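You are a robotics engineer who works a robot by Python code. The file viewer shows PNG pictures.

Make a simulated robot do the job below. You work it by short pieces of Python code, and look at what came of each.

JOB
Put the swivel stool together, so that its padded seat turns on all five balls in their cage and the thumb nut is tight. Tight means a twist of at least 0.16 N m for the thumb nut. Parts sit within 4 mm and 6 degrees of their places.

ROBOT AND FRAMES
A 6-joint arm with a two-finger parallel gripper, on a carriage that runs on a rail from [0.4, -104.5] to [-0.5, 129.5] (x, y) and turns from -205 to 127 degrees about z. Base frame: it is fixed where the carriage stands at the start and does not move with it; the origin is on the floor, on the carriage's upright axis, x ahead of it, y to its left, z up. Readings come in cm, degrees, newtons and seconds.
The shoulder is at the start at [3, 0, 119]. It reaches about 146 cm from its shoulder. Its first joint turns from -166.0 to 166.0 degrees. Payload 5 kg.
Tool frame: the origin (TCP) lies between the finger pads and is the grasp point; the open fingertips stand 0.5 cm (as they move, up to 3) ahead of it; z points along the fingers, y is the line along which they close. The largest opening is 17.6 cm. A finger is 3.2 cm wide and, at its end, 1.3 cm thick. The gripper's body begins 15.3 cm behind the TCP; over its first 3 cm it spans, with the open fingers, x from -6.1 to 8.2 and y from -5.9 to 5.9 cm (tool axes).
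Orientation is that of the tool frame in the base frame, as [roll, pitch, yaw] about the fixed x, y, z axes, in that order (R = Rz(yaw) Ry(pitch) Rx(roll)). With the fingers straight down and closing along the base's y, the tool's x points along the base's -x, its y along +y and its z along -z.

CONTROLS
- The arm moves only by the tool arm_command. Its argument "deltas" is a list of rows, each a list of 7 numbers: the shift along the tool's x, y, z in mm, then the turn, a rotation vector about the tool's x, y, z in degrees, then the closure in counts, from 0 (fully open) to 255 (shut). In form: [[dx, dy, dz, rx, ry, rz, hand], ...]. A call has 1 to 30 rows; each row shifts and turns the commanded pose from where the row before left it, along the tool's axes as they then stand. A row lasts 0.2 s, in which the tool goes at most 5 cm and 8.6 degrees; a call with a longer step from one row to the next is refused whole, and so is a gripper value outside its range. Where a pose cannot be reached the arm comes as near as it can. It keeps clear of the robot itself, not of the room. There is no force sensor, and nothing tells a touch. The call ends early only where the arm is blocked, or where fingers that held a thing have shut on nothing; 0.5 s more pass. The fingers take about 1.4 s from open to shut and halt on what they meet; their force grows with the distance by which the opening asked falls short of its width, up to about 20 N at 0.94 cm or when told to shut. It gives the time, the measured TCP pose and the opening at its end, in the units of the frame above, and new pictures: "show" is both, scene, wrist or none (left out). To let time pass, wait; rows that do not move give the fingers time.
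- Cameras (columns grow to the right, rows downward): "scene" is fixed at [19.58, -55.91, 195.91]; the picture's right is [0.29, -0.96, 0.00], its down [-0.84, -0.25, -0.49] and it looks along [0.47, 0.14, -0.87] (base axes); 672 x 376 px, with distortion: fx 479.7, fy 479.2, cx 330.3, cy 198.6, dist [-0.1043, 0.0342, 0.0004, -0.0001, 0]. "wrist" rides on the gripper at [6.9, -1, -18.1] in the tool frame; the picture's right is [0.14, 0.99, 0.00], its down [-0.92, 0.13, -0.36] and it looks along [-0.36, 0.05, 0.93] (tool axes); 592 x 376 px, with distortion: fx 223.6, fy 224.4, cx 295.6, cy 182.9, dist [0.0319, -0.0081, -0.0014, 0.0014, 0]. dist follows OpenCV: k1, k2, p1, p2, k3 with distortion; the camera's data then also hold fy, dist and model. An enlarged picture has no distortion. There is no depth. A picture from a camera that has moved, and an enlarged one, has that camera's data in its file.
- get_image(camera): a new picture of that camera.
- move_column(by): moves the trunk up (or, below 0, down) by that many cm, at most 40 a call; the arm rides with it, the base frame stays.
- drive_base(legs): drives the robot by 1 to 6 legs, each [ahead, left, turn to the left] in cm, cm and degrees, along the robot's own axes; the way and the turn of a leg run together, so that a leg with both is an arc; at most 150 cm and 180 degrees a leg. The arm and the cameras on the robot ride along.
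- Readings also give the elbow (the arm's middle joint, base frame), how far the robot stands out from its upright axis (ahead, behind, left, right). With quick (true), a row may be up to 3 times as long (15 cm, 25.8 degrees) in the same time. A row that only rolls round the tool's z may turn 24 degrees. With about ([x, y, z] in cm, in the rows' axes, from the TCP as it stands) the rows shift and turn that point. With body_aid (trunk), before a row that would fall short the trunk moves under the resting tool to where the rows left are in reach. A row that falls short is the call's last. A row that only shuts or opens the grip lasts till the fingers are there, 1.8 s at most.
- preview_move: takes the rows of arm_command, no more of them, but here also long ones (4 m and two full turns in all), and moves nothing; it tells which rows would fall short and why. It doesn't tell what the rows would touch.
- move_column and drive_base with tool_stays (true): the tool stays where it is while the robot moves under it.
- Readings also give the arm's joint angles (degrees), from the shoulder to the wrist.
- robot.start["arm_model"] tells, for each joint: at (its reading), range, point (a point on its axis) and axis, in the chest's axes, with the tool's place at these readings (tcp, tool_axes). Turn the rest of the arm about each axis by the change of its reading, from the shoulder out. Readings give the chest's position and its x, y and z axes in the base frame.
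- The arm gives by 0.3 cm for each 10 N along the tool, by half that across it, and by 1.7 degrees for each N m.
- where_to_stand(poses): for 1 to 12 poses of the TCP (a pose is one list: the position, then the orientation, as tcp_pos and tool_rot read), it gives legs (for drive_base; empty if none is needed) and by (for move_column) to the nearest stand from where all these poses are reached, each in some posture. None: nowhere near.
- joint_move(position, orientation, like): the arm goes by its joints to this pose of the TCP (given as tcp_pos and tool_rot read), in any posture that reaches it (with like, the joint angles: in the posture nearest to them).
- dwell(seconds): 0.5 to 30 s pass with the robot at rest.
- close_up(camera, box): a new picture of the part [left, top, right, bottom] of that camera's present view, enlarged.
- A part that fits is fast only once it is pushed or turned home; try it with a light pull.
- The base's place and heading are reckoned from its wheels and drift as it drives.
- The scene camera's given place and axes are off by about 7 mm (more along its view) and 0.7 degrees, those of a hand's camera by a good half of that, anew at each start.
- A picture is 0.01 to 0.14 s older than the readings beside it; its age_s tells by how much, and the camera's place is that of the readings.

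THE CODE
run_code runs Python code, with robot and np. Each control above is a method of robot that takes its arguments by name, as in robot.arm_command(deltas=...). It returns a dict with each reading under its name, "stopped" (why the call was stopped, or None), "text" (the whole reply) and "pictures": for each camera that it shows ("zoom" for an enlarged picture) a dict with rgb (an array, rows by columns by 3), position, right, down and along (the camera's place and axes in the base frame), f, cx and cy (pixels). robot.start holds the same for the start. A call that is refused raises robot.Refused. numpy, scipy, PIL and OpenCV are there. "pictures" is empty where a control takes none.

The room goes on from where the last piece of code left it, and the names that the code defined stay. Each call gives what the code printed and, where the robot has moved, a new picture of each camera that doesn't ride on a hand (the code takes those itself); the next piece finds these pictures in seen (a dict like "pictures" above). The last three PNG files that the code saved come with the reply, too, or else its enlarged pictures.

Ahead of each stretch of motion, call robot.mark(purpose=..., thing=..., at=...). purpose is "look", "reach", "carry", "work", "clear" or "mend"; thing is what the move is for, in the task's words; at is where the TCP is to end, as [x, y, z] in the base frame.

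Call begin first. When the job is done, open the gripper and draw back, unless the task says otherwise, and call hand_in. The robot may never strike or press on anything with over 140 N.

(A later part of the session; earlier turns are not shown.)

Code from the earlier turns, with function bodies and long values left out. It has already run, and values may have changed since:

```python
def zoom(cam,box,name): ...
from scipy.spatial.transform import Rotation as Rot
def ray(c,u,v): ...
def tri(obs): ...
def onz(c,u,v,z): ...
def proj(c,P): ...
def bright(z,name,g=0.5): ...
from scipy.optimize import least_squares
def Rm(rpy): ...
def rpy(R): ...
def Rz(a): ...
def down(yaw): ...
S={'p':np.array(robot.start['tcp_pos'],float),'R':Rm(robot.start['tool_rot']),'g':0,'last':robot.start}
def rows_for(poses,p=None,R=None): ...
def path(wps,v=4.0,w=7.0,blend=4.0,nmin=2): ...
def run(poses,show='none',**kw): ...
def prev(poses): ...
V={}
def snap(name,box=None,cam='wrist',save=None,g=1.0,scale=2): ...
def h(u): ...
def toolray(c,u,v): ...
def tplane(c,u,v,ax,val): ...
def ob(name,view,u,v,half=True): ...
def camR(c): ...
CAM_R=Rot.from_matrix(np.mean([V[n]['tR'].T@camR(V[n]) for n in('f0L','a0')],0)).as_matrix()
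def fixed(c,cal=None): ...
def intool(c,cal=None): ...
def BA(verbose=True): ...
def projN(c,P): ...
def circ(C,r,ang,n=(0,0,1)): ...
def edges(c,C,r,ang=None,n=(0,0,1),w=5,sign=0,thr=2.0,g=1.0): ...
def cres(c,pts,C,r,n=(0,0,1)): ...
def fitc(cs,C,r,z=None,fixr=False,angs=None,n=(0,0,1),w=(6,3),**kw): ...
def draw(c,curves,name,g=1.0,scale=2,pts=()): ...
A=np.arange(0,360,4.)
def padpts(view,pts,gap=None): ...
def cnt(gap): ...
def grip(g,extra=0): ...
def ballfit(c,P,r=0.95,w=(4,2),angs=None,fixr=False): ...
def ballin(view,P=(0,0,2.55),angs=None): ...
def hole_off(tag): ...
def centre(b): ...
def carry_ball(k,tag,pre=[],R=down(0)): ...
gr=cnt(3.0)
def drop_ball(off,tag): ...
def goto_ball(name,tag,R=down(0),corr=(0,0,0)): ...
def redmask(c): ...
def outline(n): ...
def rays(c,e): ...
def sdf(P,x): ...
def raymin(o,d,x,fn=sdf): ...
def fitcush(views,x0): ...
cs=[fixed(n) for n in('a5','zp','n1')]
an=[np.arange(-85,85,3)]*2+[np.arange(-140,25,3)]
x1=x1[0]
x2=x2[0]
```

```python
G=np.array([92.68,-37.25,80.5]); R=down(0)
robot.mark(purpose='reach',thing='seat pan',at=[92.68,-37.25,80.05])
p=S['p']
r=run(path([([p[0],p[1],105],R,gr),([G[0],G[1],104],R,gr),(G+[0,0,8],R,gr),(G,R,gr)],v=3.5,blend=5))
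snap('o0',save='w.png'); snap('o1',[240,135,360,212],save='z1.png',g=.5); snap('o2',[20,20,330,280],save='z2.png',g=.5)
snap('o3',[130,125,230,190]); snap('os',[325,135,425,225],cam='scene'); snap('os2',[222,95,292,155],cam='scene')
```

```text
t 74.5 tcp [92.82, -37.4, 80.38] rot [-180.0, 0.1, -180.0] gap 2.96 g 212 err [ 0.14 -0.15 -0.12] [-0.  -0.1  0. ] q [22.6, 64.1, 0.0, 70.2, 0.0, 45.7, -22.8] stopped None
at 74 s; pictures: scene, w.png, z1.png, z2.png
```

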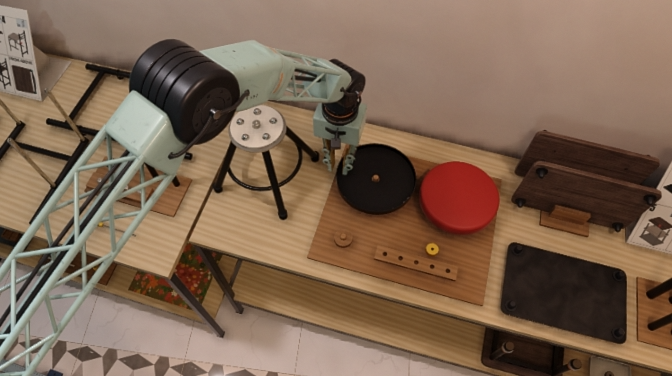

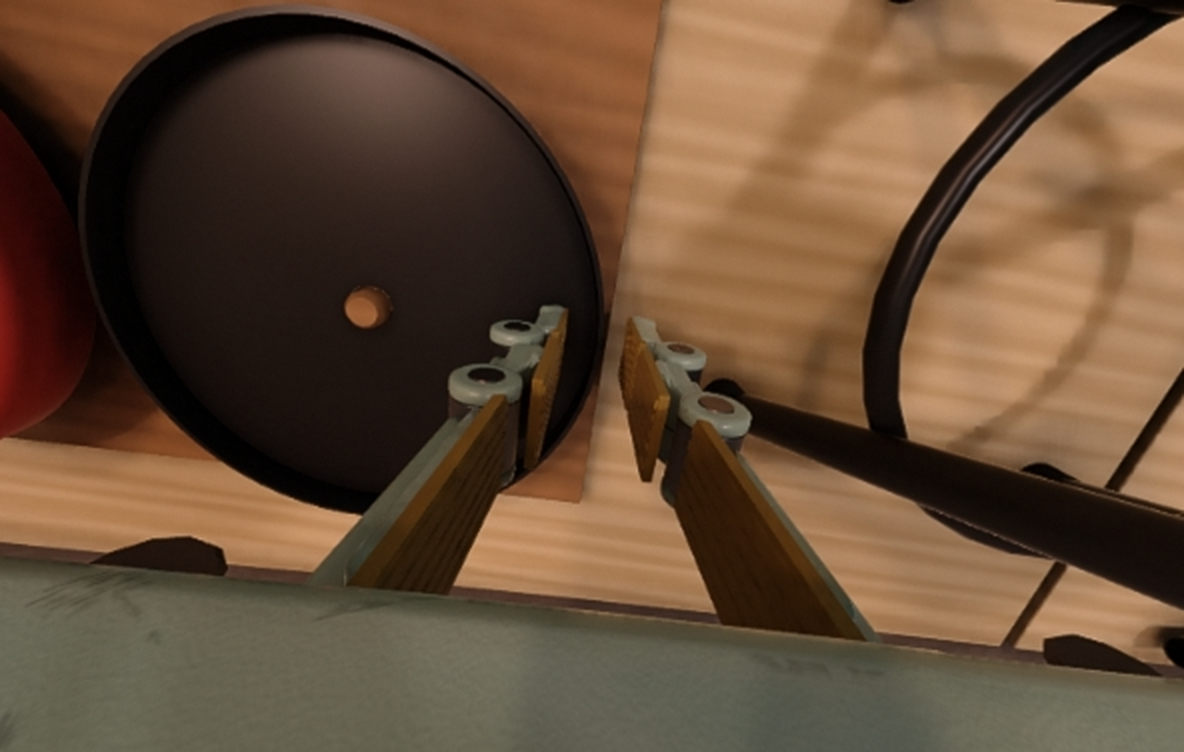

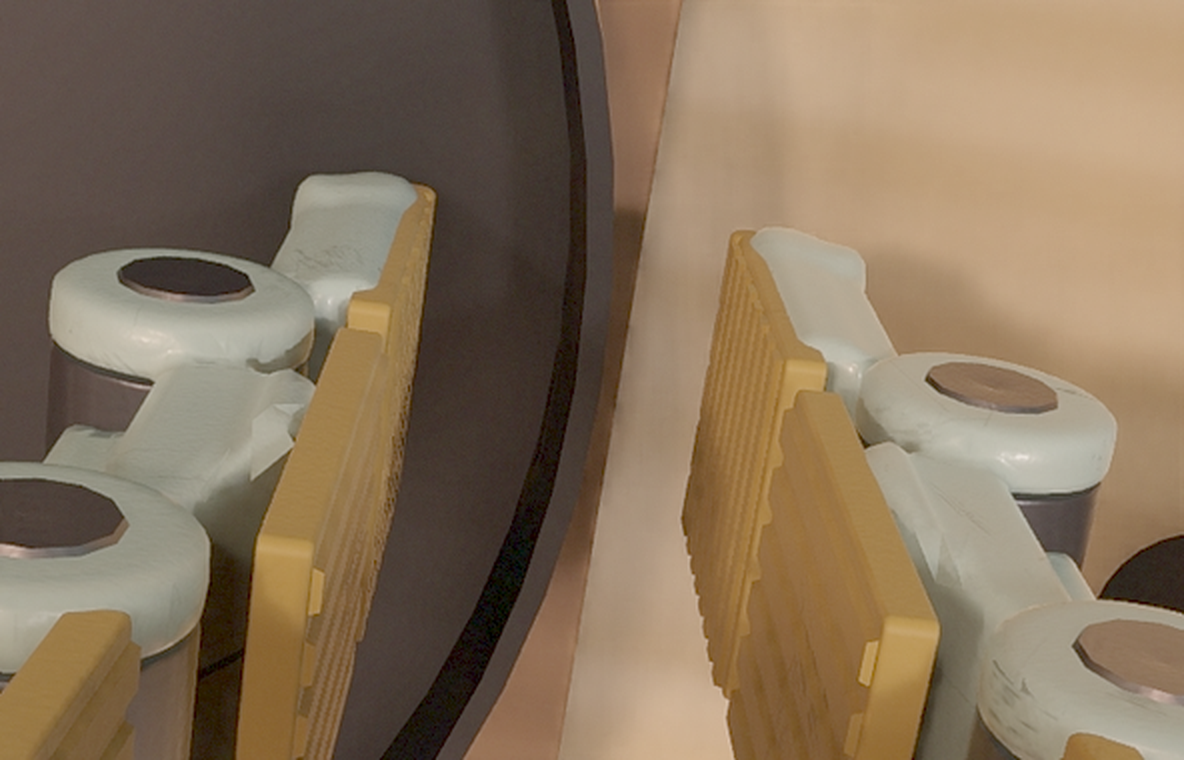

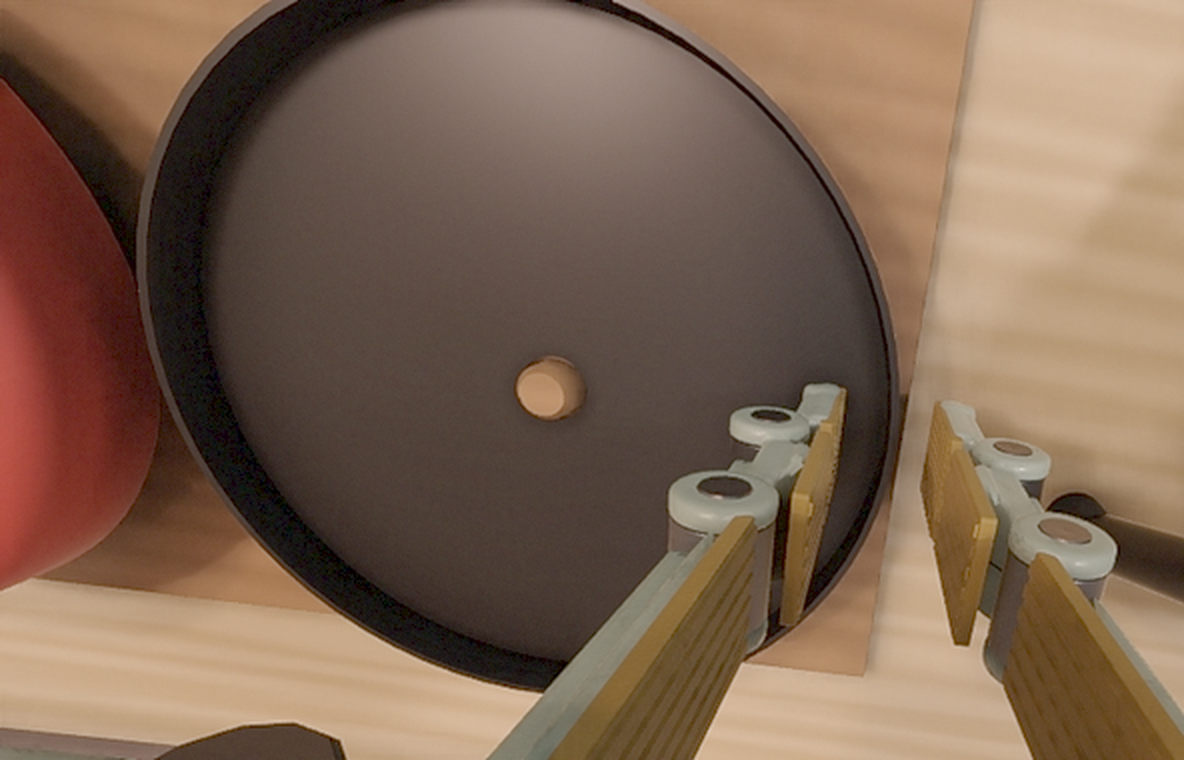

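```python
snap('o4',[0,0,400,300])
c=intool('o2'); c4=intool('o4'); c1=intool('o1')
aa=np.r_[np.arange(-175,125,3)]
xo=fitc([c,c4],[0,-11.3,2.0],11.5,fixr=True,angs=[aa,aa],w=(5,2),g=.6);print('outer',xo); xo=xo[0]
xi=fitc([c,c4,c1],xo[:3],11.22,z=xo[2],angs=[aa,aa,np.arange(70,120,1)],sign=1,w=(1.5,1.5),g=.5);print('inner',xi);xi=xi[0]
xf=fitc([c,c4,c1],xo[:3]+[0,0,1.5],11.1,angs=[aa,aa,np.arange(70,120,1)],sign=-1,w=(4,2),g=.5);print('floor',xf);xf=xf[0]
draw(c1,[circ(x[:3],x[3],np.arange(0,360,1)) for x in(xo,xi,xf)],'z1.png',.5)
draw(c4,[circ(x[:3],x[3],A) for x in(xo,xi,xf)],'z2.png',.5)
draw(intool('o3'),[circ(xf[:3],1.05,A[::2])],'z3.png',.5)
print(fitc([fixed('o2'),fixed('o4')]+cs,[92.7,-48.6,78.5],11.5,angs=[180-aa]*2+an,w=(5,2),g=.6))
print(fitc([fixed('o2'),fixed('o4')]+cs,[92.7,-48.6,77],11.1,angs=[180-aa]*2+an,w=(4,2),sign=-1,g=.5))
```

```text
outer (array([ -0.07, -11.32,   2.1 ,  11.5 ]), 0.45, 166)
inner (array([ -0.21, -11.34,   2.1 ,  11.22]), 0.45, 36)
floor (array([-209.23, -324.47,  671.06,  352.82]), 0.32, 183)
(array([ 92.78, -48.61,  78.48,  11.45]), 0.33, 250)
(array([ 92.76, -48.63,  77.07,  11.02]), 0.33, 249)
at 74 s; pictures: z1.png, z2.png, z3.png
```

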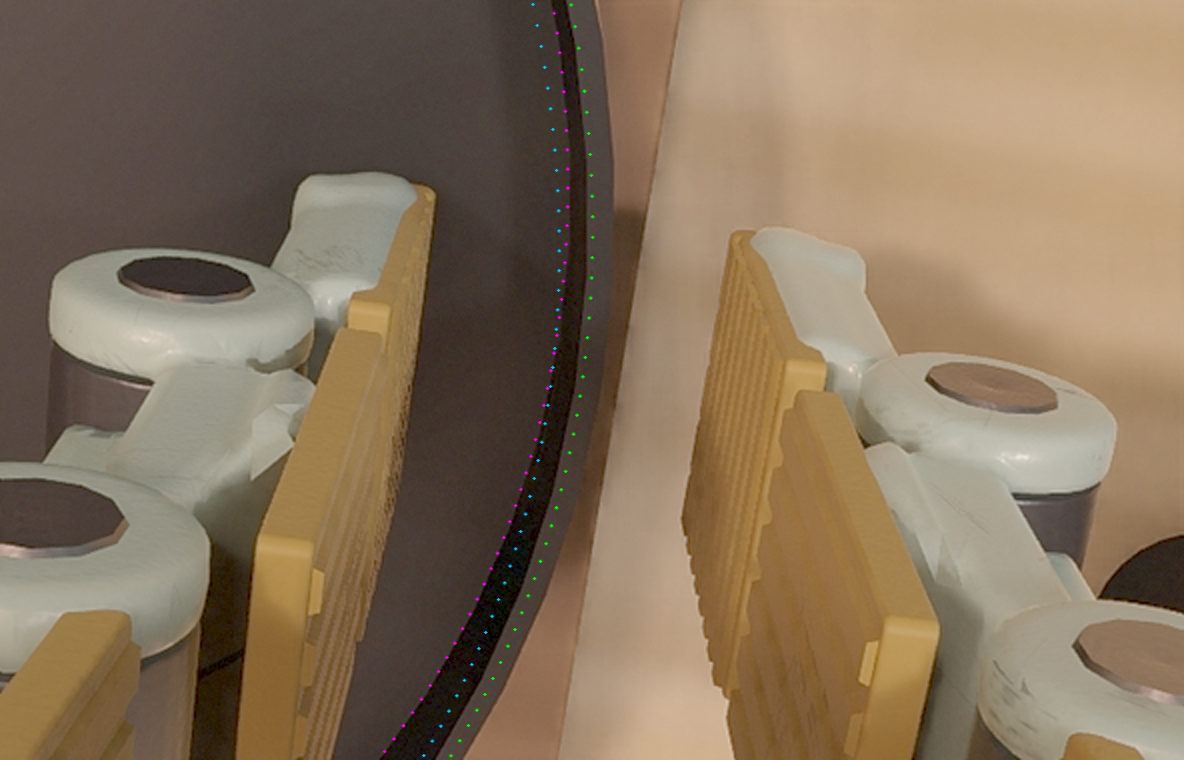

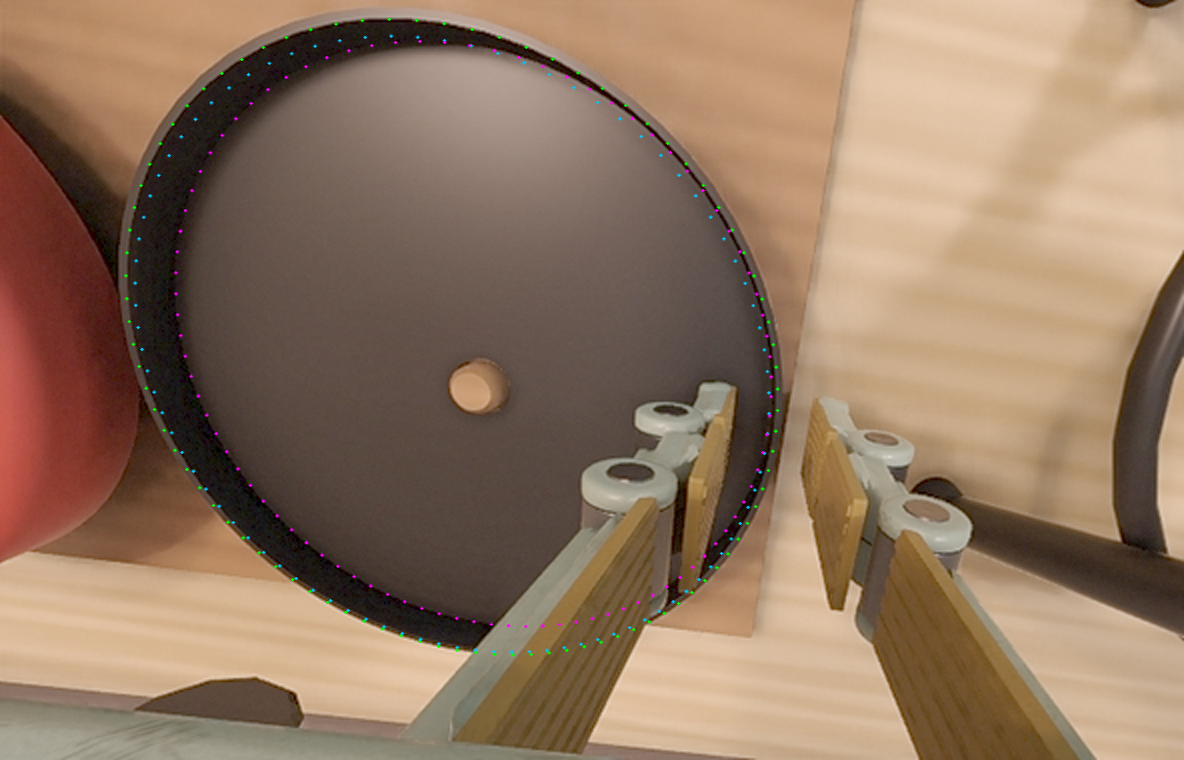

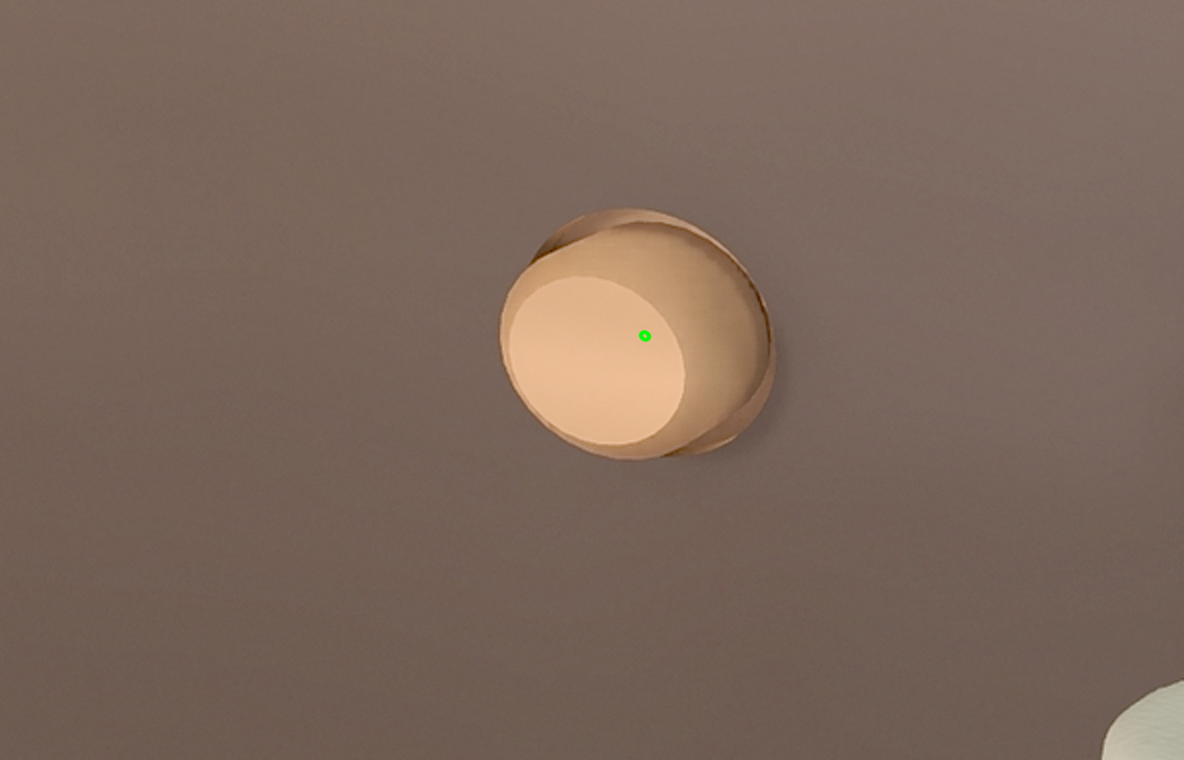

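```python
def chroma(c):
    d=dict(c); im=c['rgb'].astype(float); k=np.clip((im[...,0]-im[...,2]*1.25)*2+40,0,255); d['rgb']=np.dstack([k,k,k]); return d
aa=np.r_[np.arange(-170,125,3)]
W=[fixed('o2'),fixed('o4')]+cs
print('outer',fitc([chroma(c) for c in W],[92.7,-48.6,78.5],11.5,angs=[180-aa]*2+an,sign=1,w=(5,2)))
xo=fitc([chroma(intool(n)) for n in('o2','o4')],[0,-11.2,1.9],11.5,fixr=True,angs=[aa,aa],sign=1,w=(6,2));print('outer',xo); xo=xo[0]
ab=np.arange(-120,120,3)
xi=fitc([c,c4,c1],xo[:3],11.25,z=xo[2],angs=[ab,ab,np.arange(70,120,1)],sign=1,w=(2,1.5),g=.4);print('inner',xi);xi=xi[0]
for rr in(11.0,11.1,11.25):
    xf=fitc([c,c4,c1],xo[:3]+[0,0,1.5+(rr-11.1)*2],rr,fixr=True,angs=[aa,aa,np.arange(70,120,1)],sign=-1,w=(6,2),g=.5);print('floor',xf);xf=xf[0]
print('hole',fitc([intool('o3')],onz(intool('o3'),h(651),h(332),3.4),1.05,z=3.4,angs=[np.arange(-10,170,4)],sign=-1,w=(5,2)))
draw(c1,[circ(x[:3],x[3],np.arange(0,360,1)) for x in(xo,xi,xf)],'z1.png',.5)
draw(c4,[circ(x[:3],x[3],A) for x in(xo,xi,xf)],'z2.png',.5)
```

```text
outer (array([ 92.77, -48.62,  78.43,  11.44]), 0.42, 243)
outer (array([  0.17, -11.21,   1.86,  11.5 ]), 0.2, 152)
inner (array([  0.12, -11.2 ,   1.86,  11.28]), 0.12, 153)
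floor (array([  0.2 , -11.07,   3.12,  11.  ]), 0.32, 225)
floor (array([  0.14, -11.16,   3.31,  11.1 ]), 0.33, 227)
floor (array([  0.05, -11.3 ,   3.61,  11.25]), 0.32, 228)
hole (array([  0.12, -11.19,   3.4 ,   1.07]), 0.19, 35)
at 74 s; pictures: z1.png, z2.png
```

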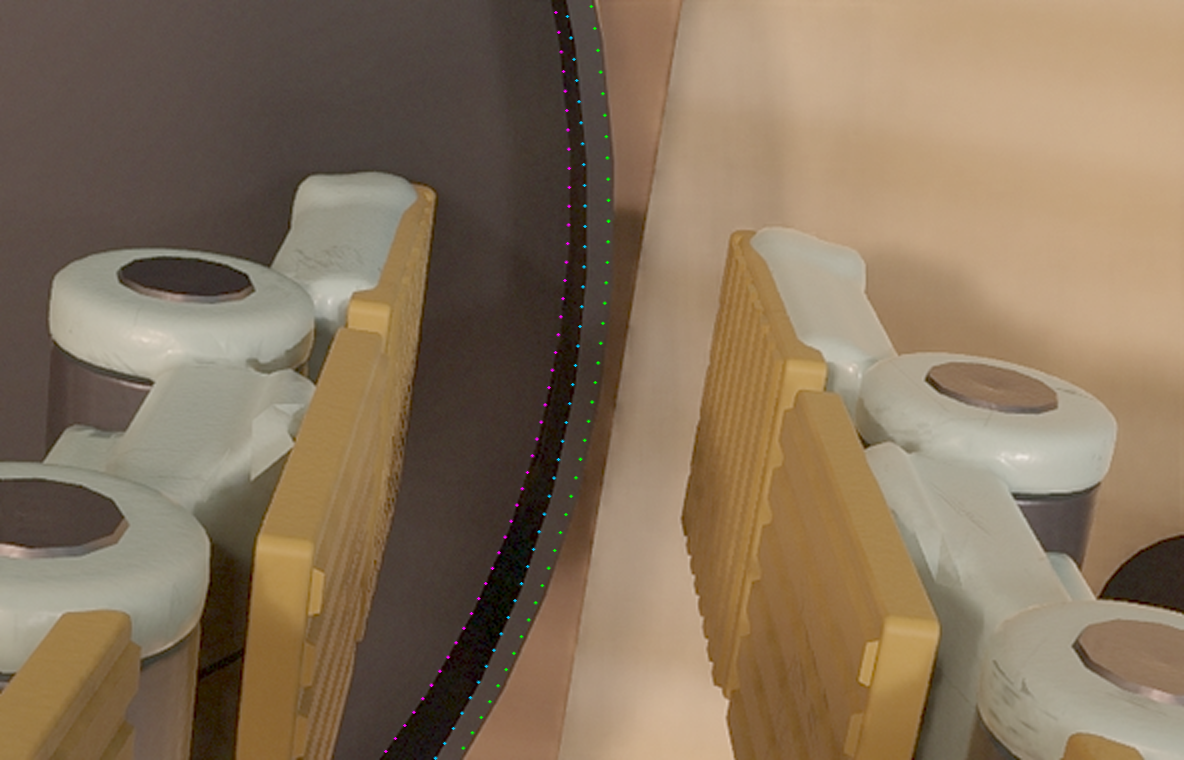

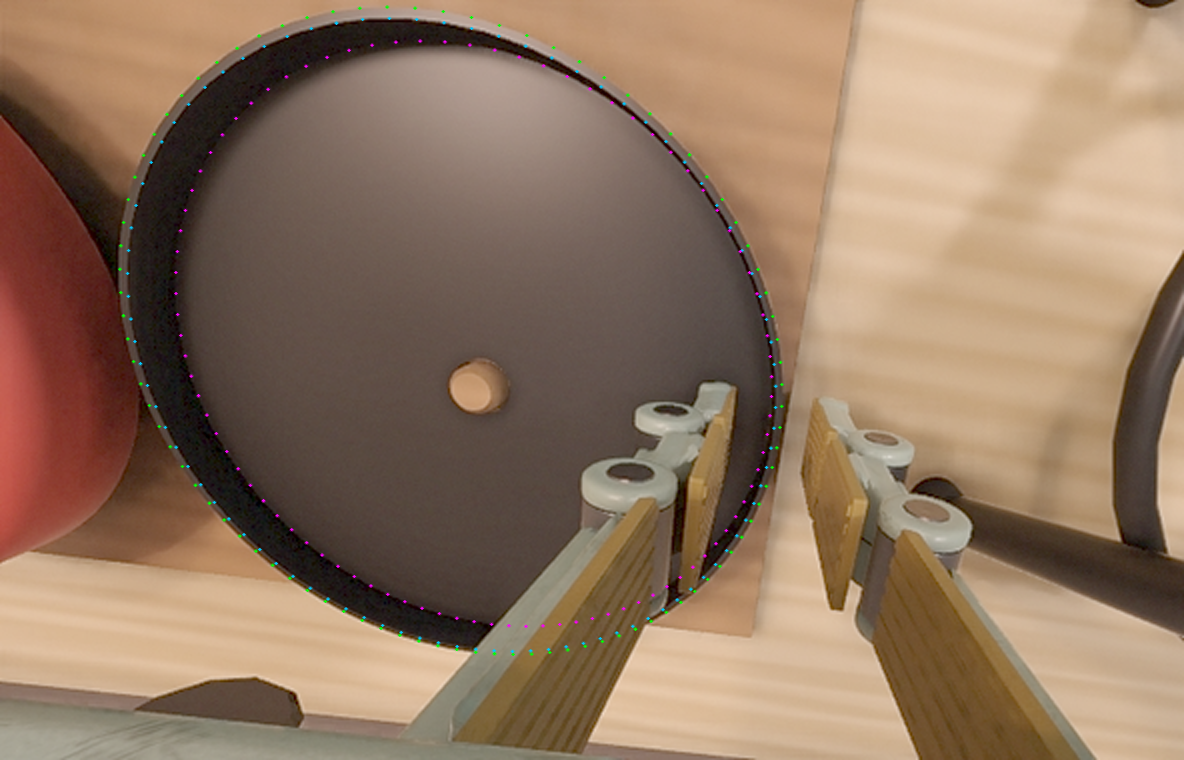

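```python
def Rx(a): return Rot.from_euler('x',a,degrees=True).as_matrix()
def Ry(a): return Rot.from_euler('y',a,degrees=True).as_matrix()
tip0=S['p']+S['R']@[0,0,2.95]; tip1=S['p']+np.array([-.13,.05,-3.32])
ps=[]
for u,gp in((.35,2.6),(.75,2.1),(1,1.6)):
    Q=Rx(-5*u)@down(0); ps.append((tip0+(tip1-tip0)*u-Q@[0,0,2.95],Q,cnt(gp)))
ps.append((ps[-1][0],ps[-1][1],255))
r=run(ps)
def fitpan(cs,C,n,angs,r=11.5,w=(8,3,2),**kw):
    n=np.array(n,float); n=n/n[2]; x=np.r_[C,n[:2]]
    for ww in w:
        E=[edges(c,x[:3],r,a,[x[3],x[4],1],ww,**kw) for c,a in zip(cs,angs)]
        s=least_squares(lambda x:np.concatenate([cres(c,e,x[:3],r,[x[3],x[4],1]) for c,e in zip(cs,E)]),x,loss='cauchy',f_scale=.5); x=s.x
    n=np.array([x[3],x[4],1]); n/=np.linalg.norm(n)
    print('C',x[:3],'tilt deg',np.degrees(np.arcsin(n[:2])),'res',np.median(abs(s.fun)).round(2),len(s.fun))
    return x[:3],n
snap('p0',[0,0,400,300])
Cp,npn=fitpan([chroma(fixed('p0'))],[92.65,-48.6,78.55],[0,0,1],[180-aa],sign=1)
draw(fixed('p0'),[circ(Cp,11.5,A,npn)],'z1.png',.5)
if r['finger_gap']>0.08:
    robot.mark(purpose='carry',thing='seat pan',at=[87.15,-5.5,101.5])
    p=S['p']; r=run([(p+[0,0,z],S['R'],255) for z in(.2,.6,1.1,1.6,2.0)])
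snap('p1',[0,0,400,300],save='z2.png',g=.5); snap('ps',[315,115,435,225],cam='scene',save='z3.png',g=.5)
```

```text
t 76.1 tcp [92.49, -37.0, 80.07] rot [-175.1, 0.3, -179.9] gap 0.57 g 255 err [-0.06 -0.06 -0.05] [ 0.1 -0.3  0.1] q [21.0, 63.3, 0.0, 73.1, -6.6, 41.9, -16.2] stopped None
C [ 92.67 -48.66  78.36] tilt deg [-0.    0.26] res 0.12 79
t 77.5 tcp [92.46, -37.22, 82.09] rot [-175.1, 0.3, -179.9] gap 0.7 g 255 err [-0.09 -0.28 -0.03] [ 0.1 -0.3  0.1] q [21.0, 62.0, 0.0, 73.3, -6.5, 42.9, -16.4] stopped None
at 77 s; pictures: scene, z1.png, z2.png, z3.png
```

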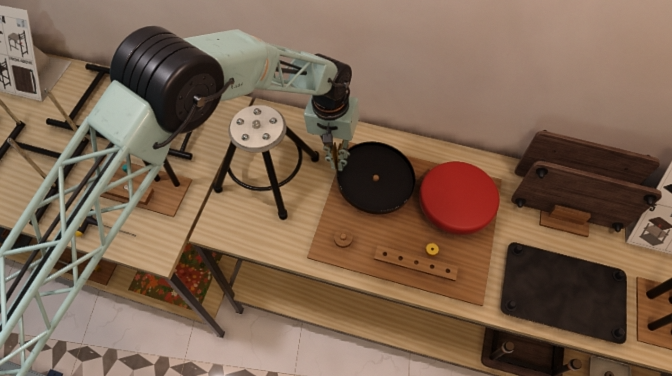

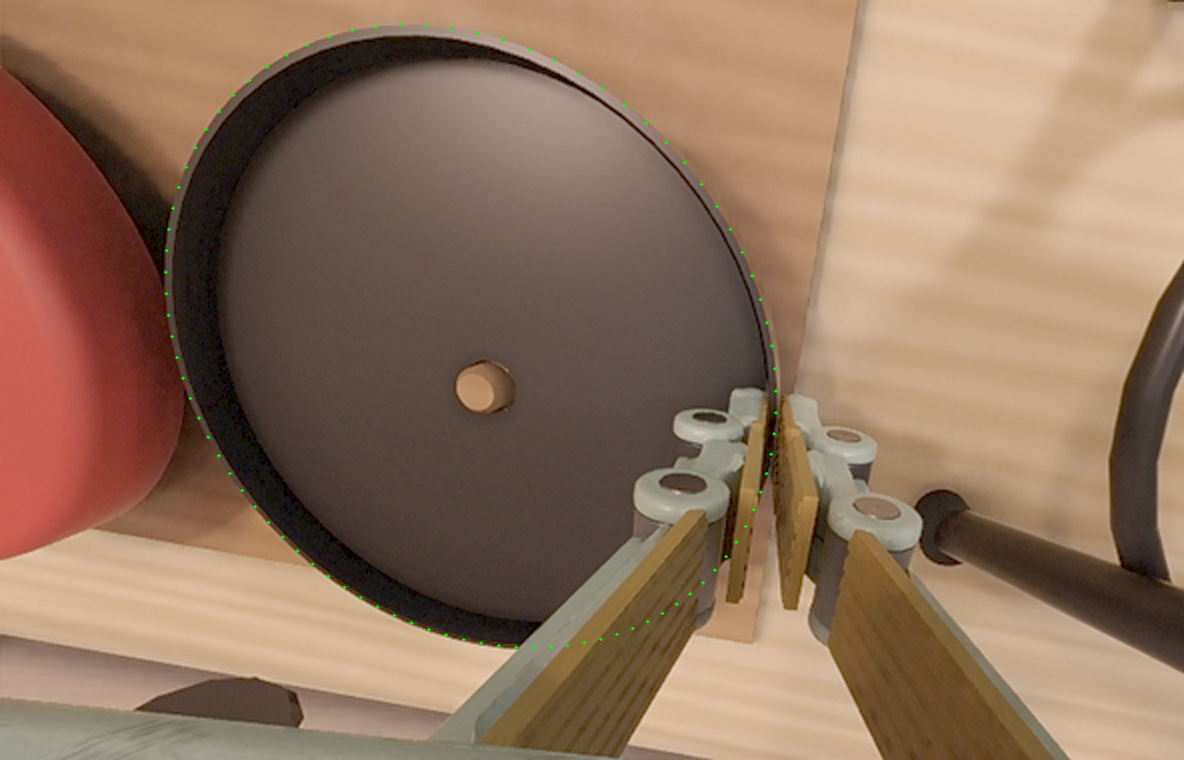

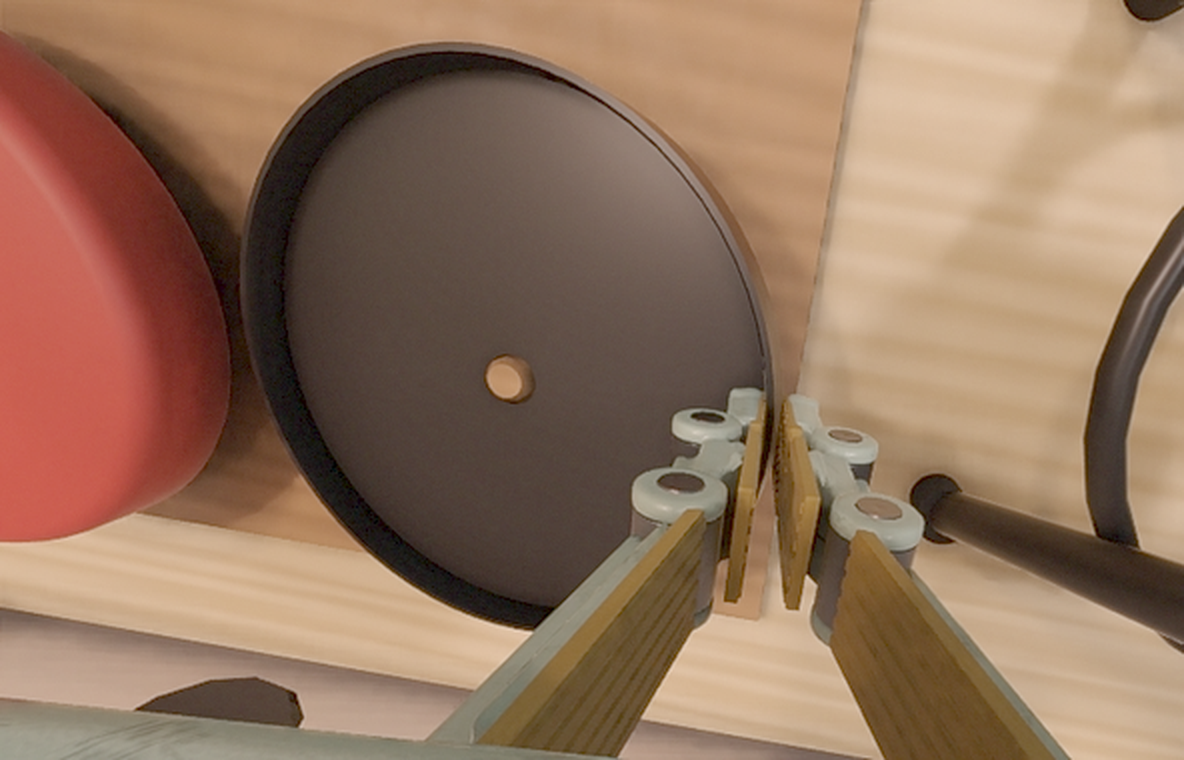

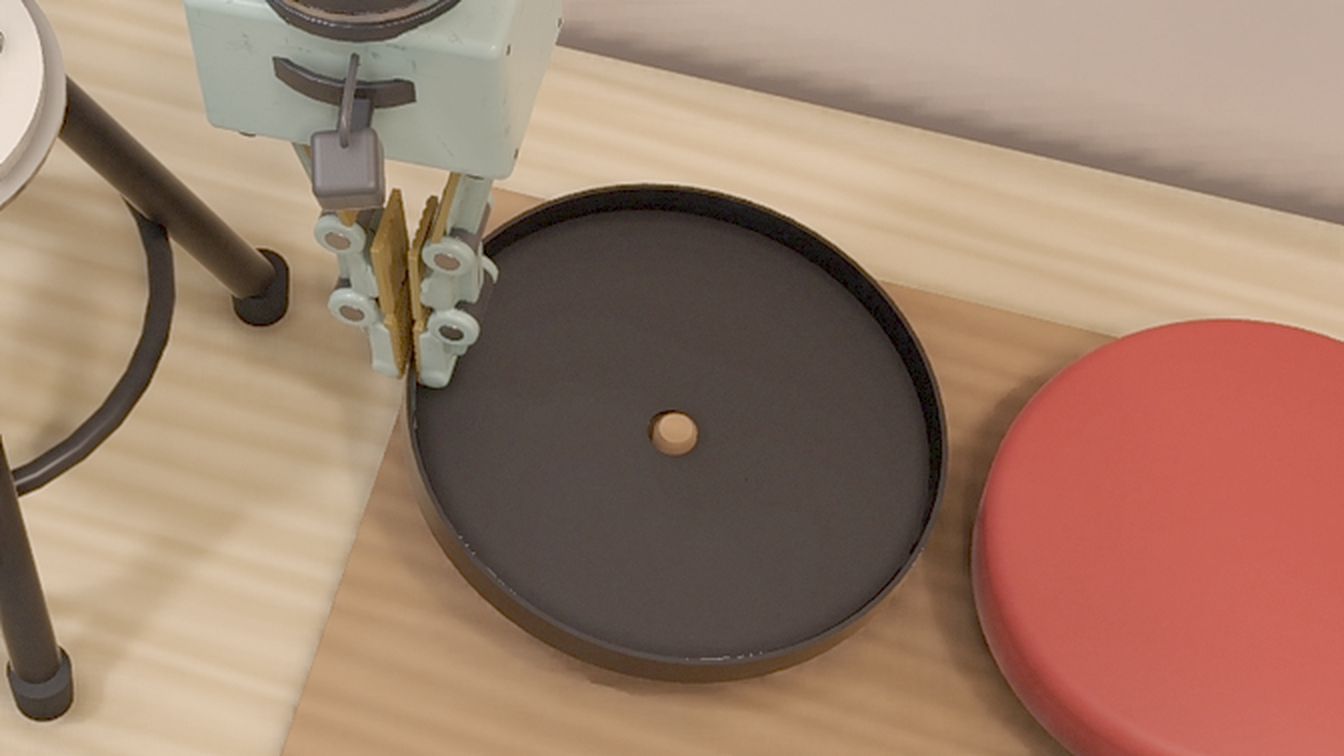

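```python
Cp,npn=fitpan([chroma(fixed('p1'))],[92.65,-48.85,78.8],[0,-.14,1],[180-np.arange(-170,40,3)],sign=1,w=(12,5,2))
Cp2,npn2=fitpan([chroma(fixed('p1')),chroma(fixed('ps'))],Cp,npn,[180-np.arange(-170,40,3),np.arange(-85,50,3)],sign=1,w=(4,2))
draw(fixed('p1'),[circ(Cp,11.5,A,npn)],'z1.png',.5)
snap('p2',[250,140,350,205],save='z2.png',g=.5)
snap('p3',[325,135,375,185],cam='scene',save='z3.png',g=.5)
print(rpy(camR(V['p0'])@CAM_R.T),rpy(camR(V['p1'])@CAM_R.T))
```

```text
C [ 92.63 -48.73  78.89] tilt deg [-0.18 -6.45] res 0.13 59
C [ 92.65 -48.53  78.95] tilt deg [ 0.22 -5.7 ] res 0.28 104
[-175.25    0.32 -179.9 ] [-175.13    0.39 -179.92]
at 77 s; pictures: z1.png, z2.png, z3.png
```

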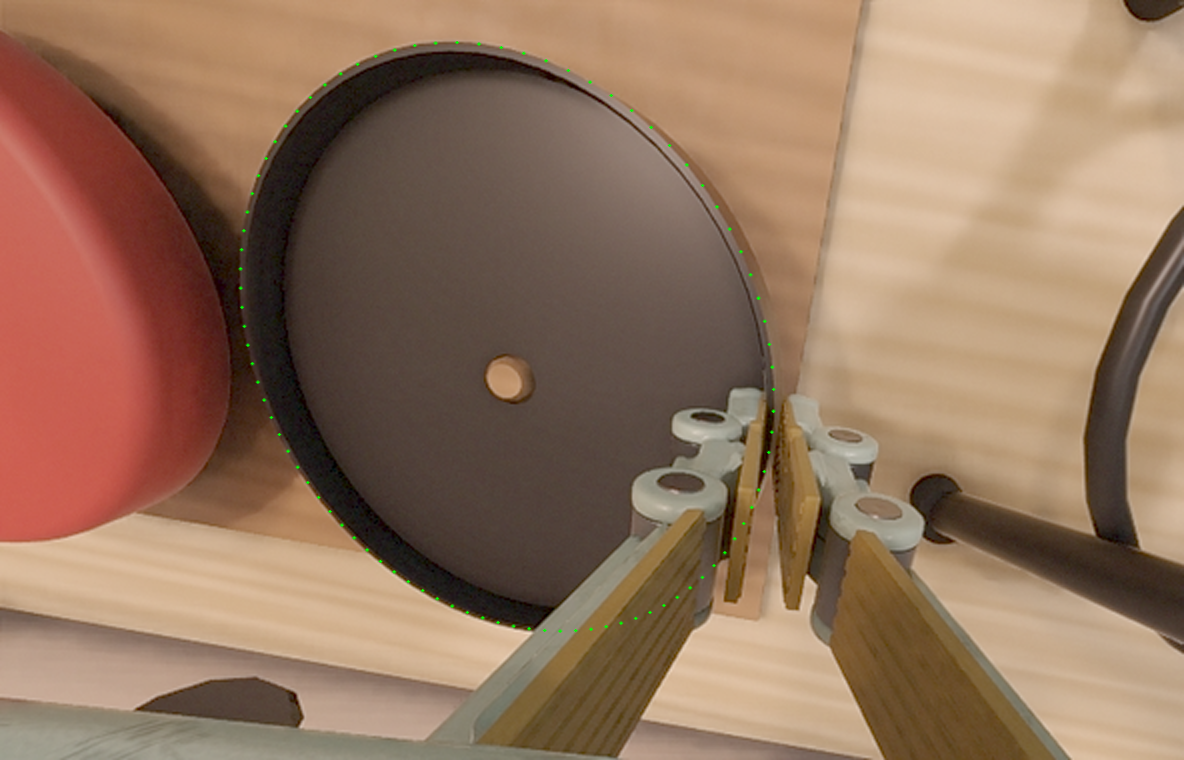

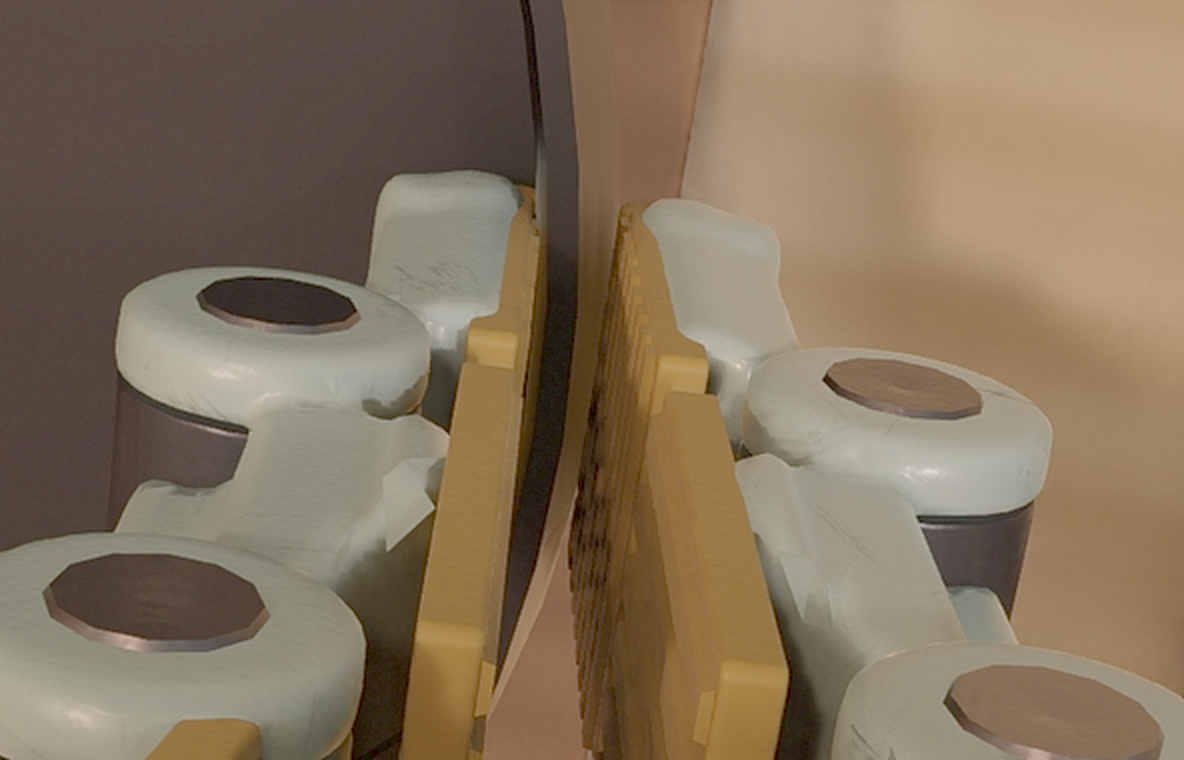

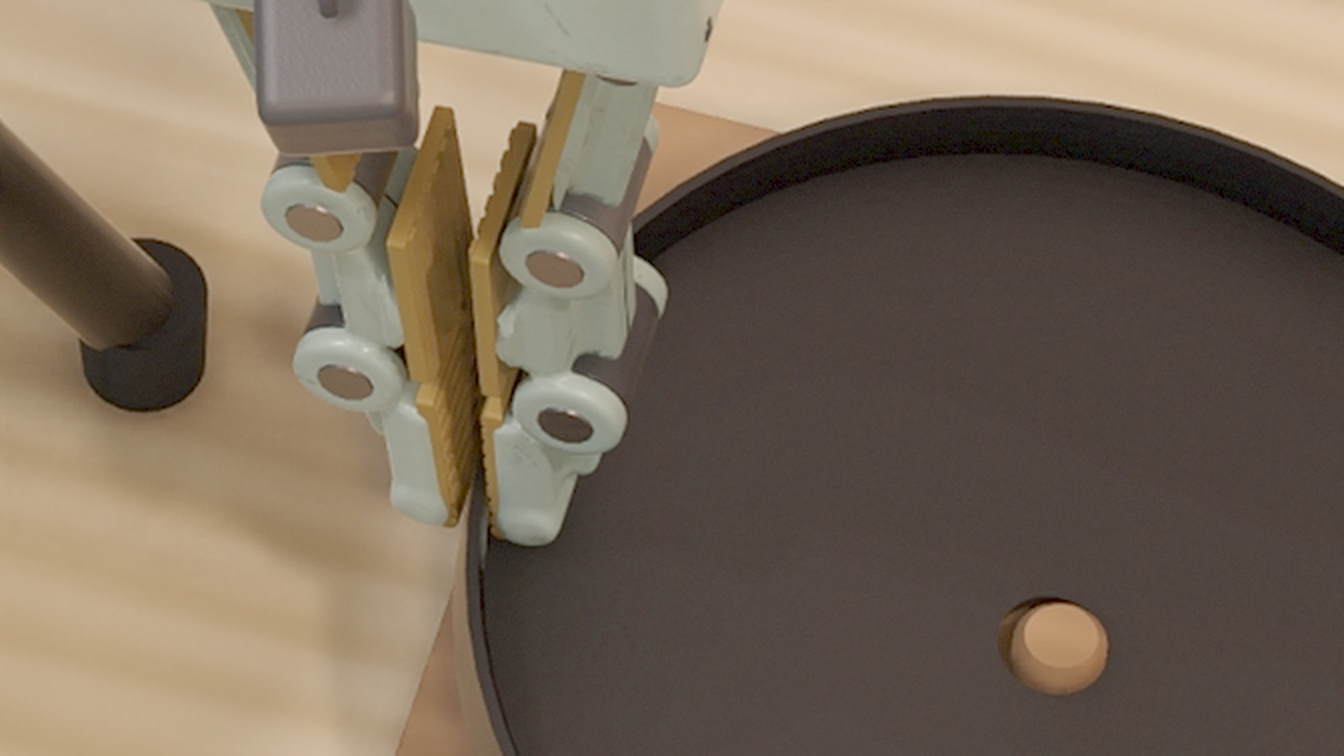

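```python
snap('p4',[148,120,248,185],save='z1.png',g=.5)
snap('p5',[360,165,392,190],cam='scene',save='z2.png',g=.5)
Ch=Cp-1.5*npn; print(Ch)
print(fitc([fixed('p4')],Ch,1.07,z=Ch[2],n=npn,fixr=True,w=(6,2),g=.6))
print(onz(fixed('o3'),h(597),h(360),78.0),tri([(fixed('o3'),h(597),h(360)),(fixed('zp'),h(677),h(354)),(fixed('a3'),h(840),h(424))]))
```

```text
[ 92.64 -48.56  77.4 ]
(array([ 92.72, -48.57,  77.4 ,   1.07]), 0.19, 66)
[ 92.86 -48.52  78.  ] (array([ 92.91, -48.63,  77.56]), [0.1248089689347524, 0.07978903031050635, 0.1184331304593312])
at 77 s; pictures: z1.png, z2.png
```

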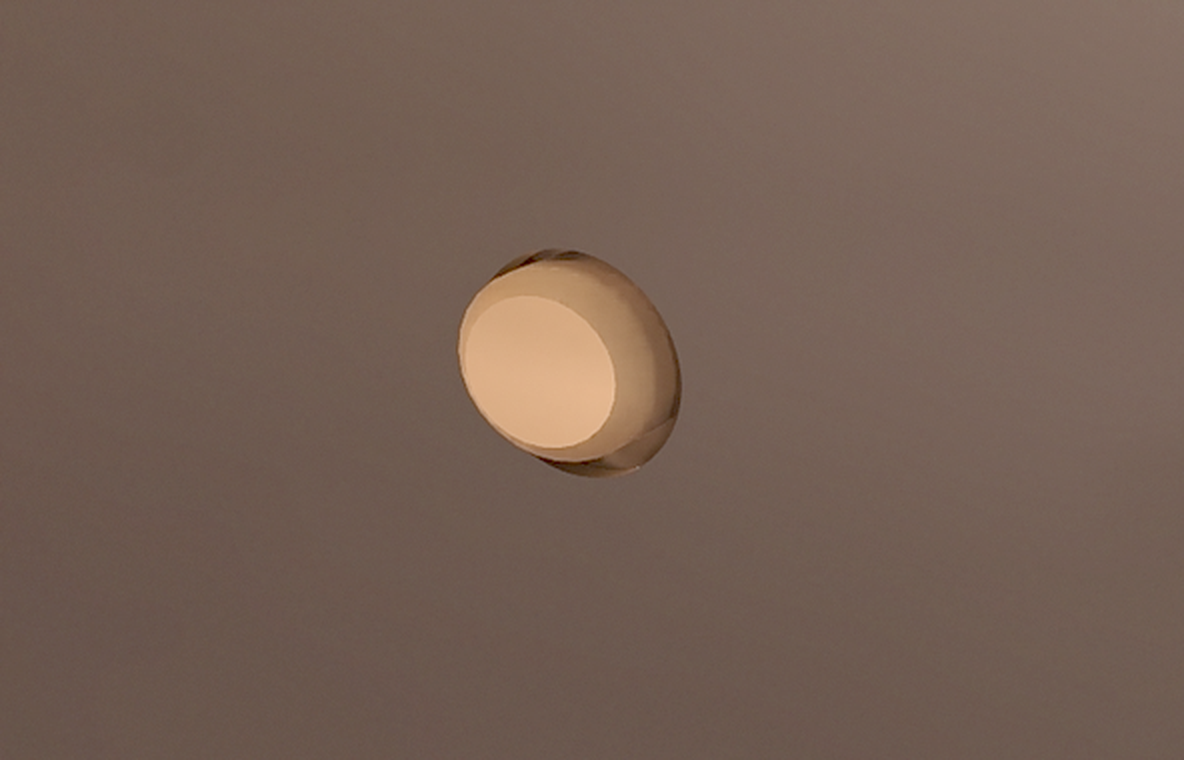

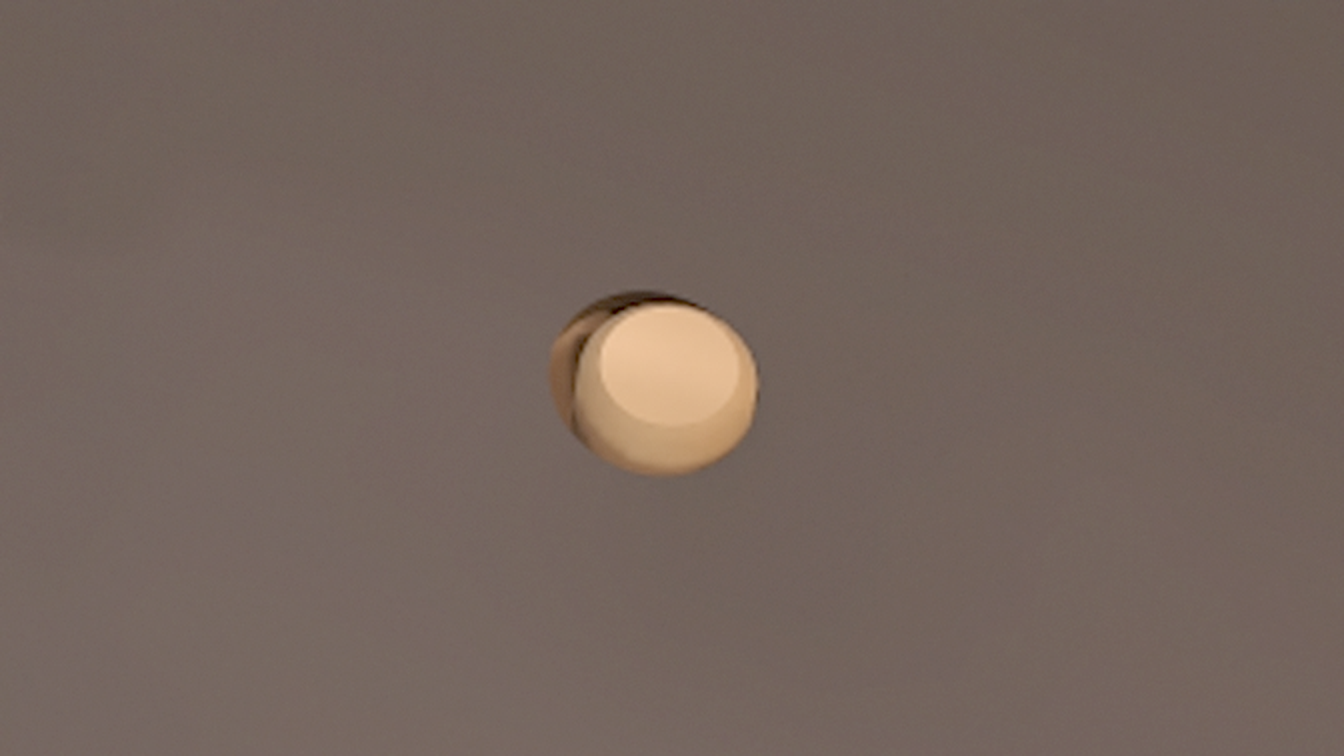

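```python
Ct0,nt0=fitpan([chroma(intool('p1'))],S['R'].T@(Cp-S['p']),S['R'].T@npn,[np.arange(-170,40,3)],sign=1,w=(8,4,2))
gp0=S['p']+S['R']@[0,0,2.3]; ps=[]
for dy,a in((-.07,0),(-.13,0),(-.13,-.6),(-.11,-1.5),(-.09,-2.5),(-.08,-3.3)):
    Q=Rx(-5+a)@down(0); ps.append((gp0+[0,dy,0]-Q@[0,0,2.3],Q,255))
r=run(ps)
snap('q1',[0,0,400,300],save='z1.png',g=.5); snap('q5',[360,165,392,190],cam='scene',save='z2.png',g=.5)
Ct1,nt1=fitpan([chroma(intool('q1'))],Ct0,nt0,[np.arange(-170,40,3)],sign=1,w=(20,8,4,2))
```

```text
C [ -0.02 -11.26   4.15] tilt deg [ 0.14 11.34] res 0.16 59
t 79.1 tcp [92.53, -37.11, 82.0] rot [-171.4, 0.3, -179.9] gap 0.74 g 255 err [-0.02 -0.22 -0.1 ] [-0.3 -0.3  0.1] q [19.7, 61.6, 0.0, 74.9, -12.3, 40.9, -10.7] stopped None
C [  0.59 -12.27   6.73] tilt deg [-4.74  8.95] res 0.21 33
at 79 s; pictures: scene, z1.png, z2.png
```

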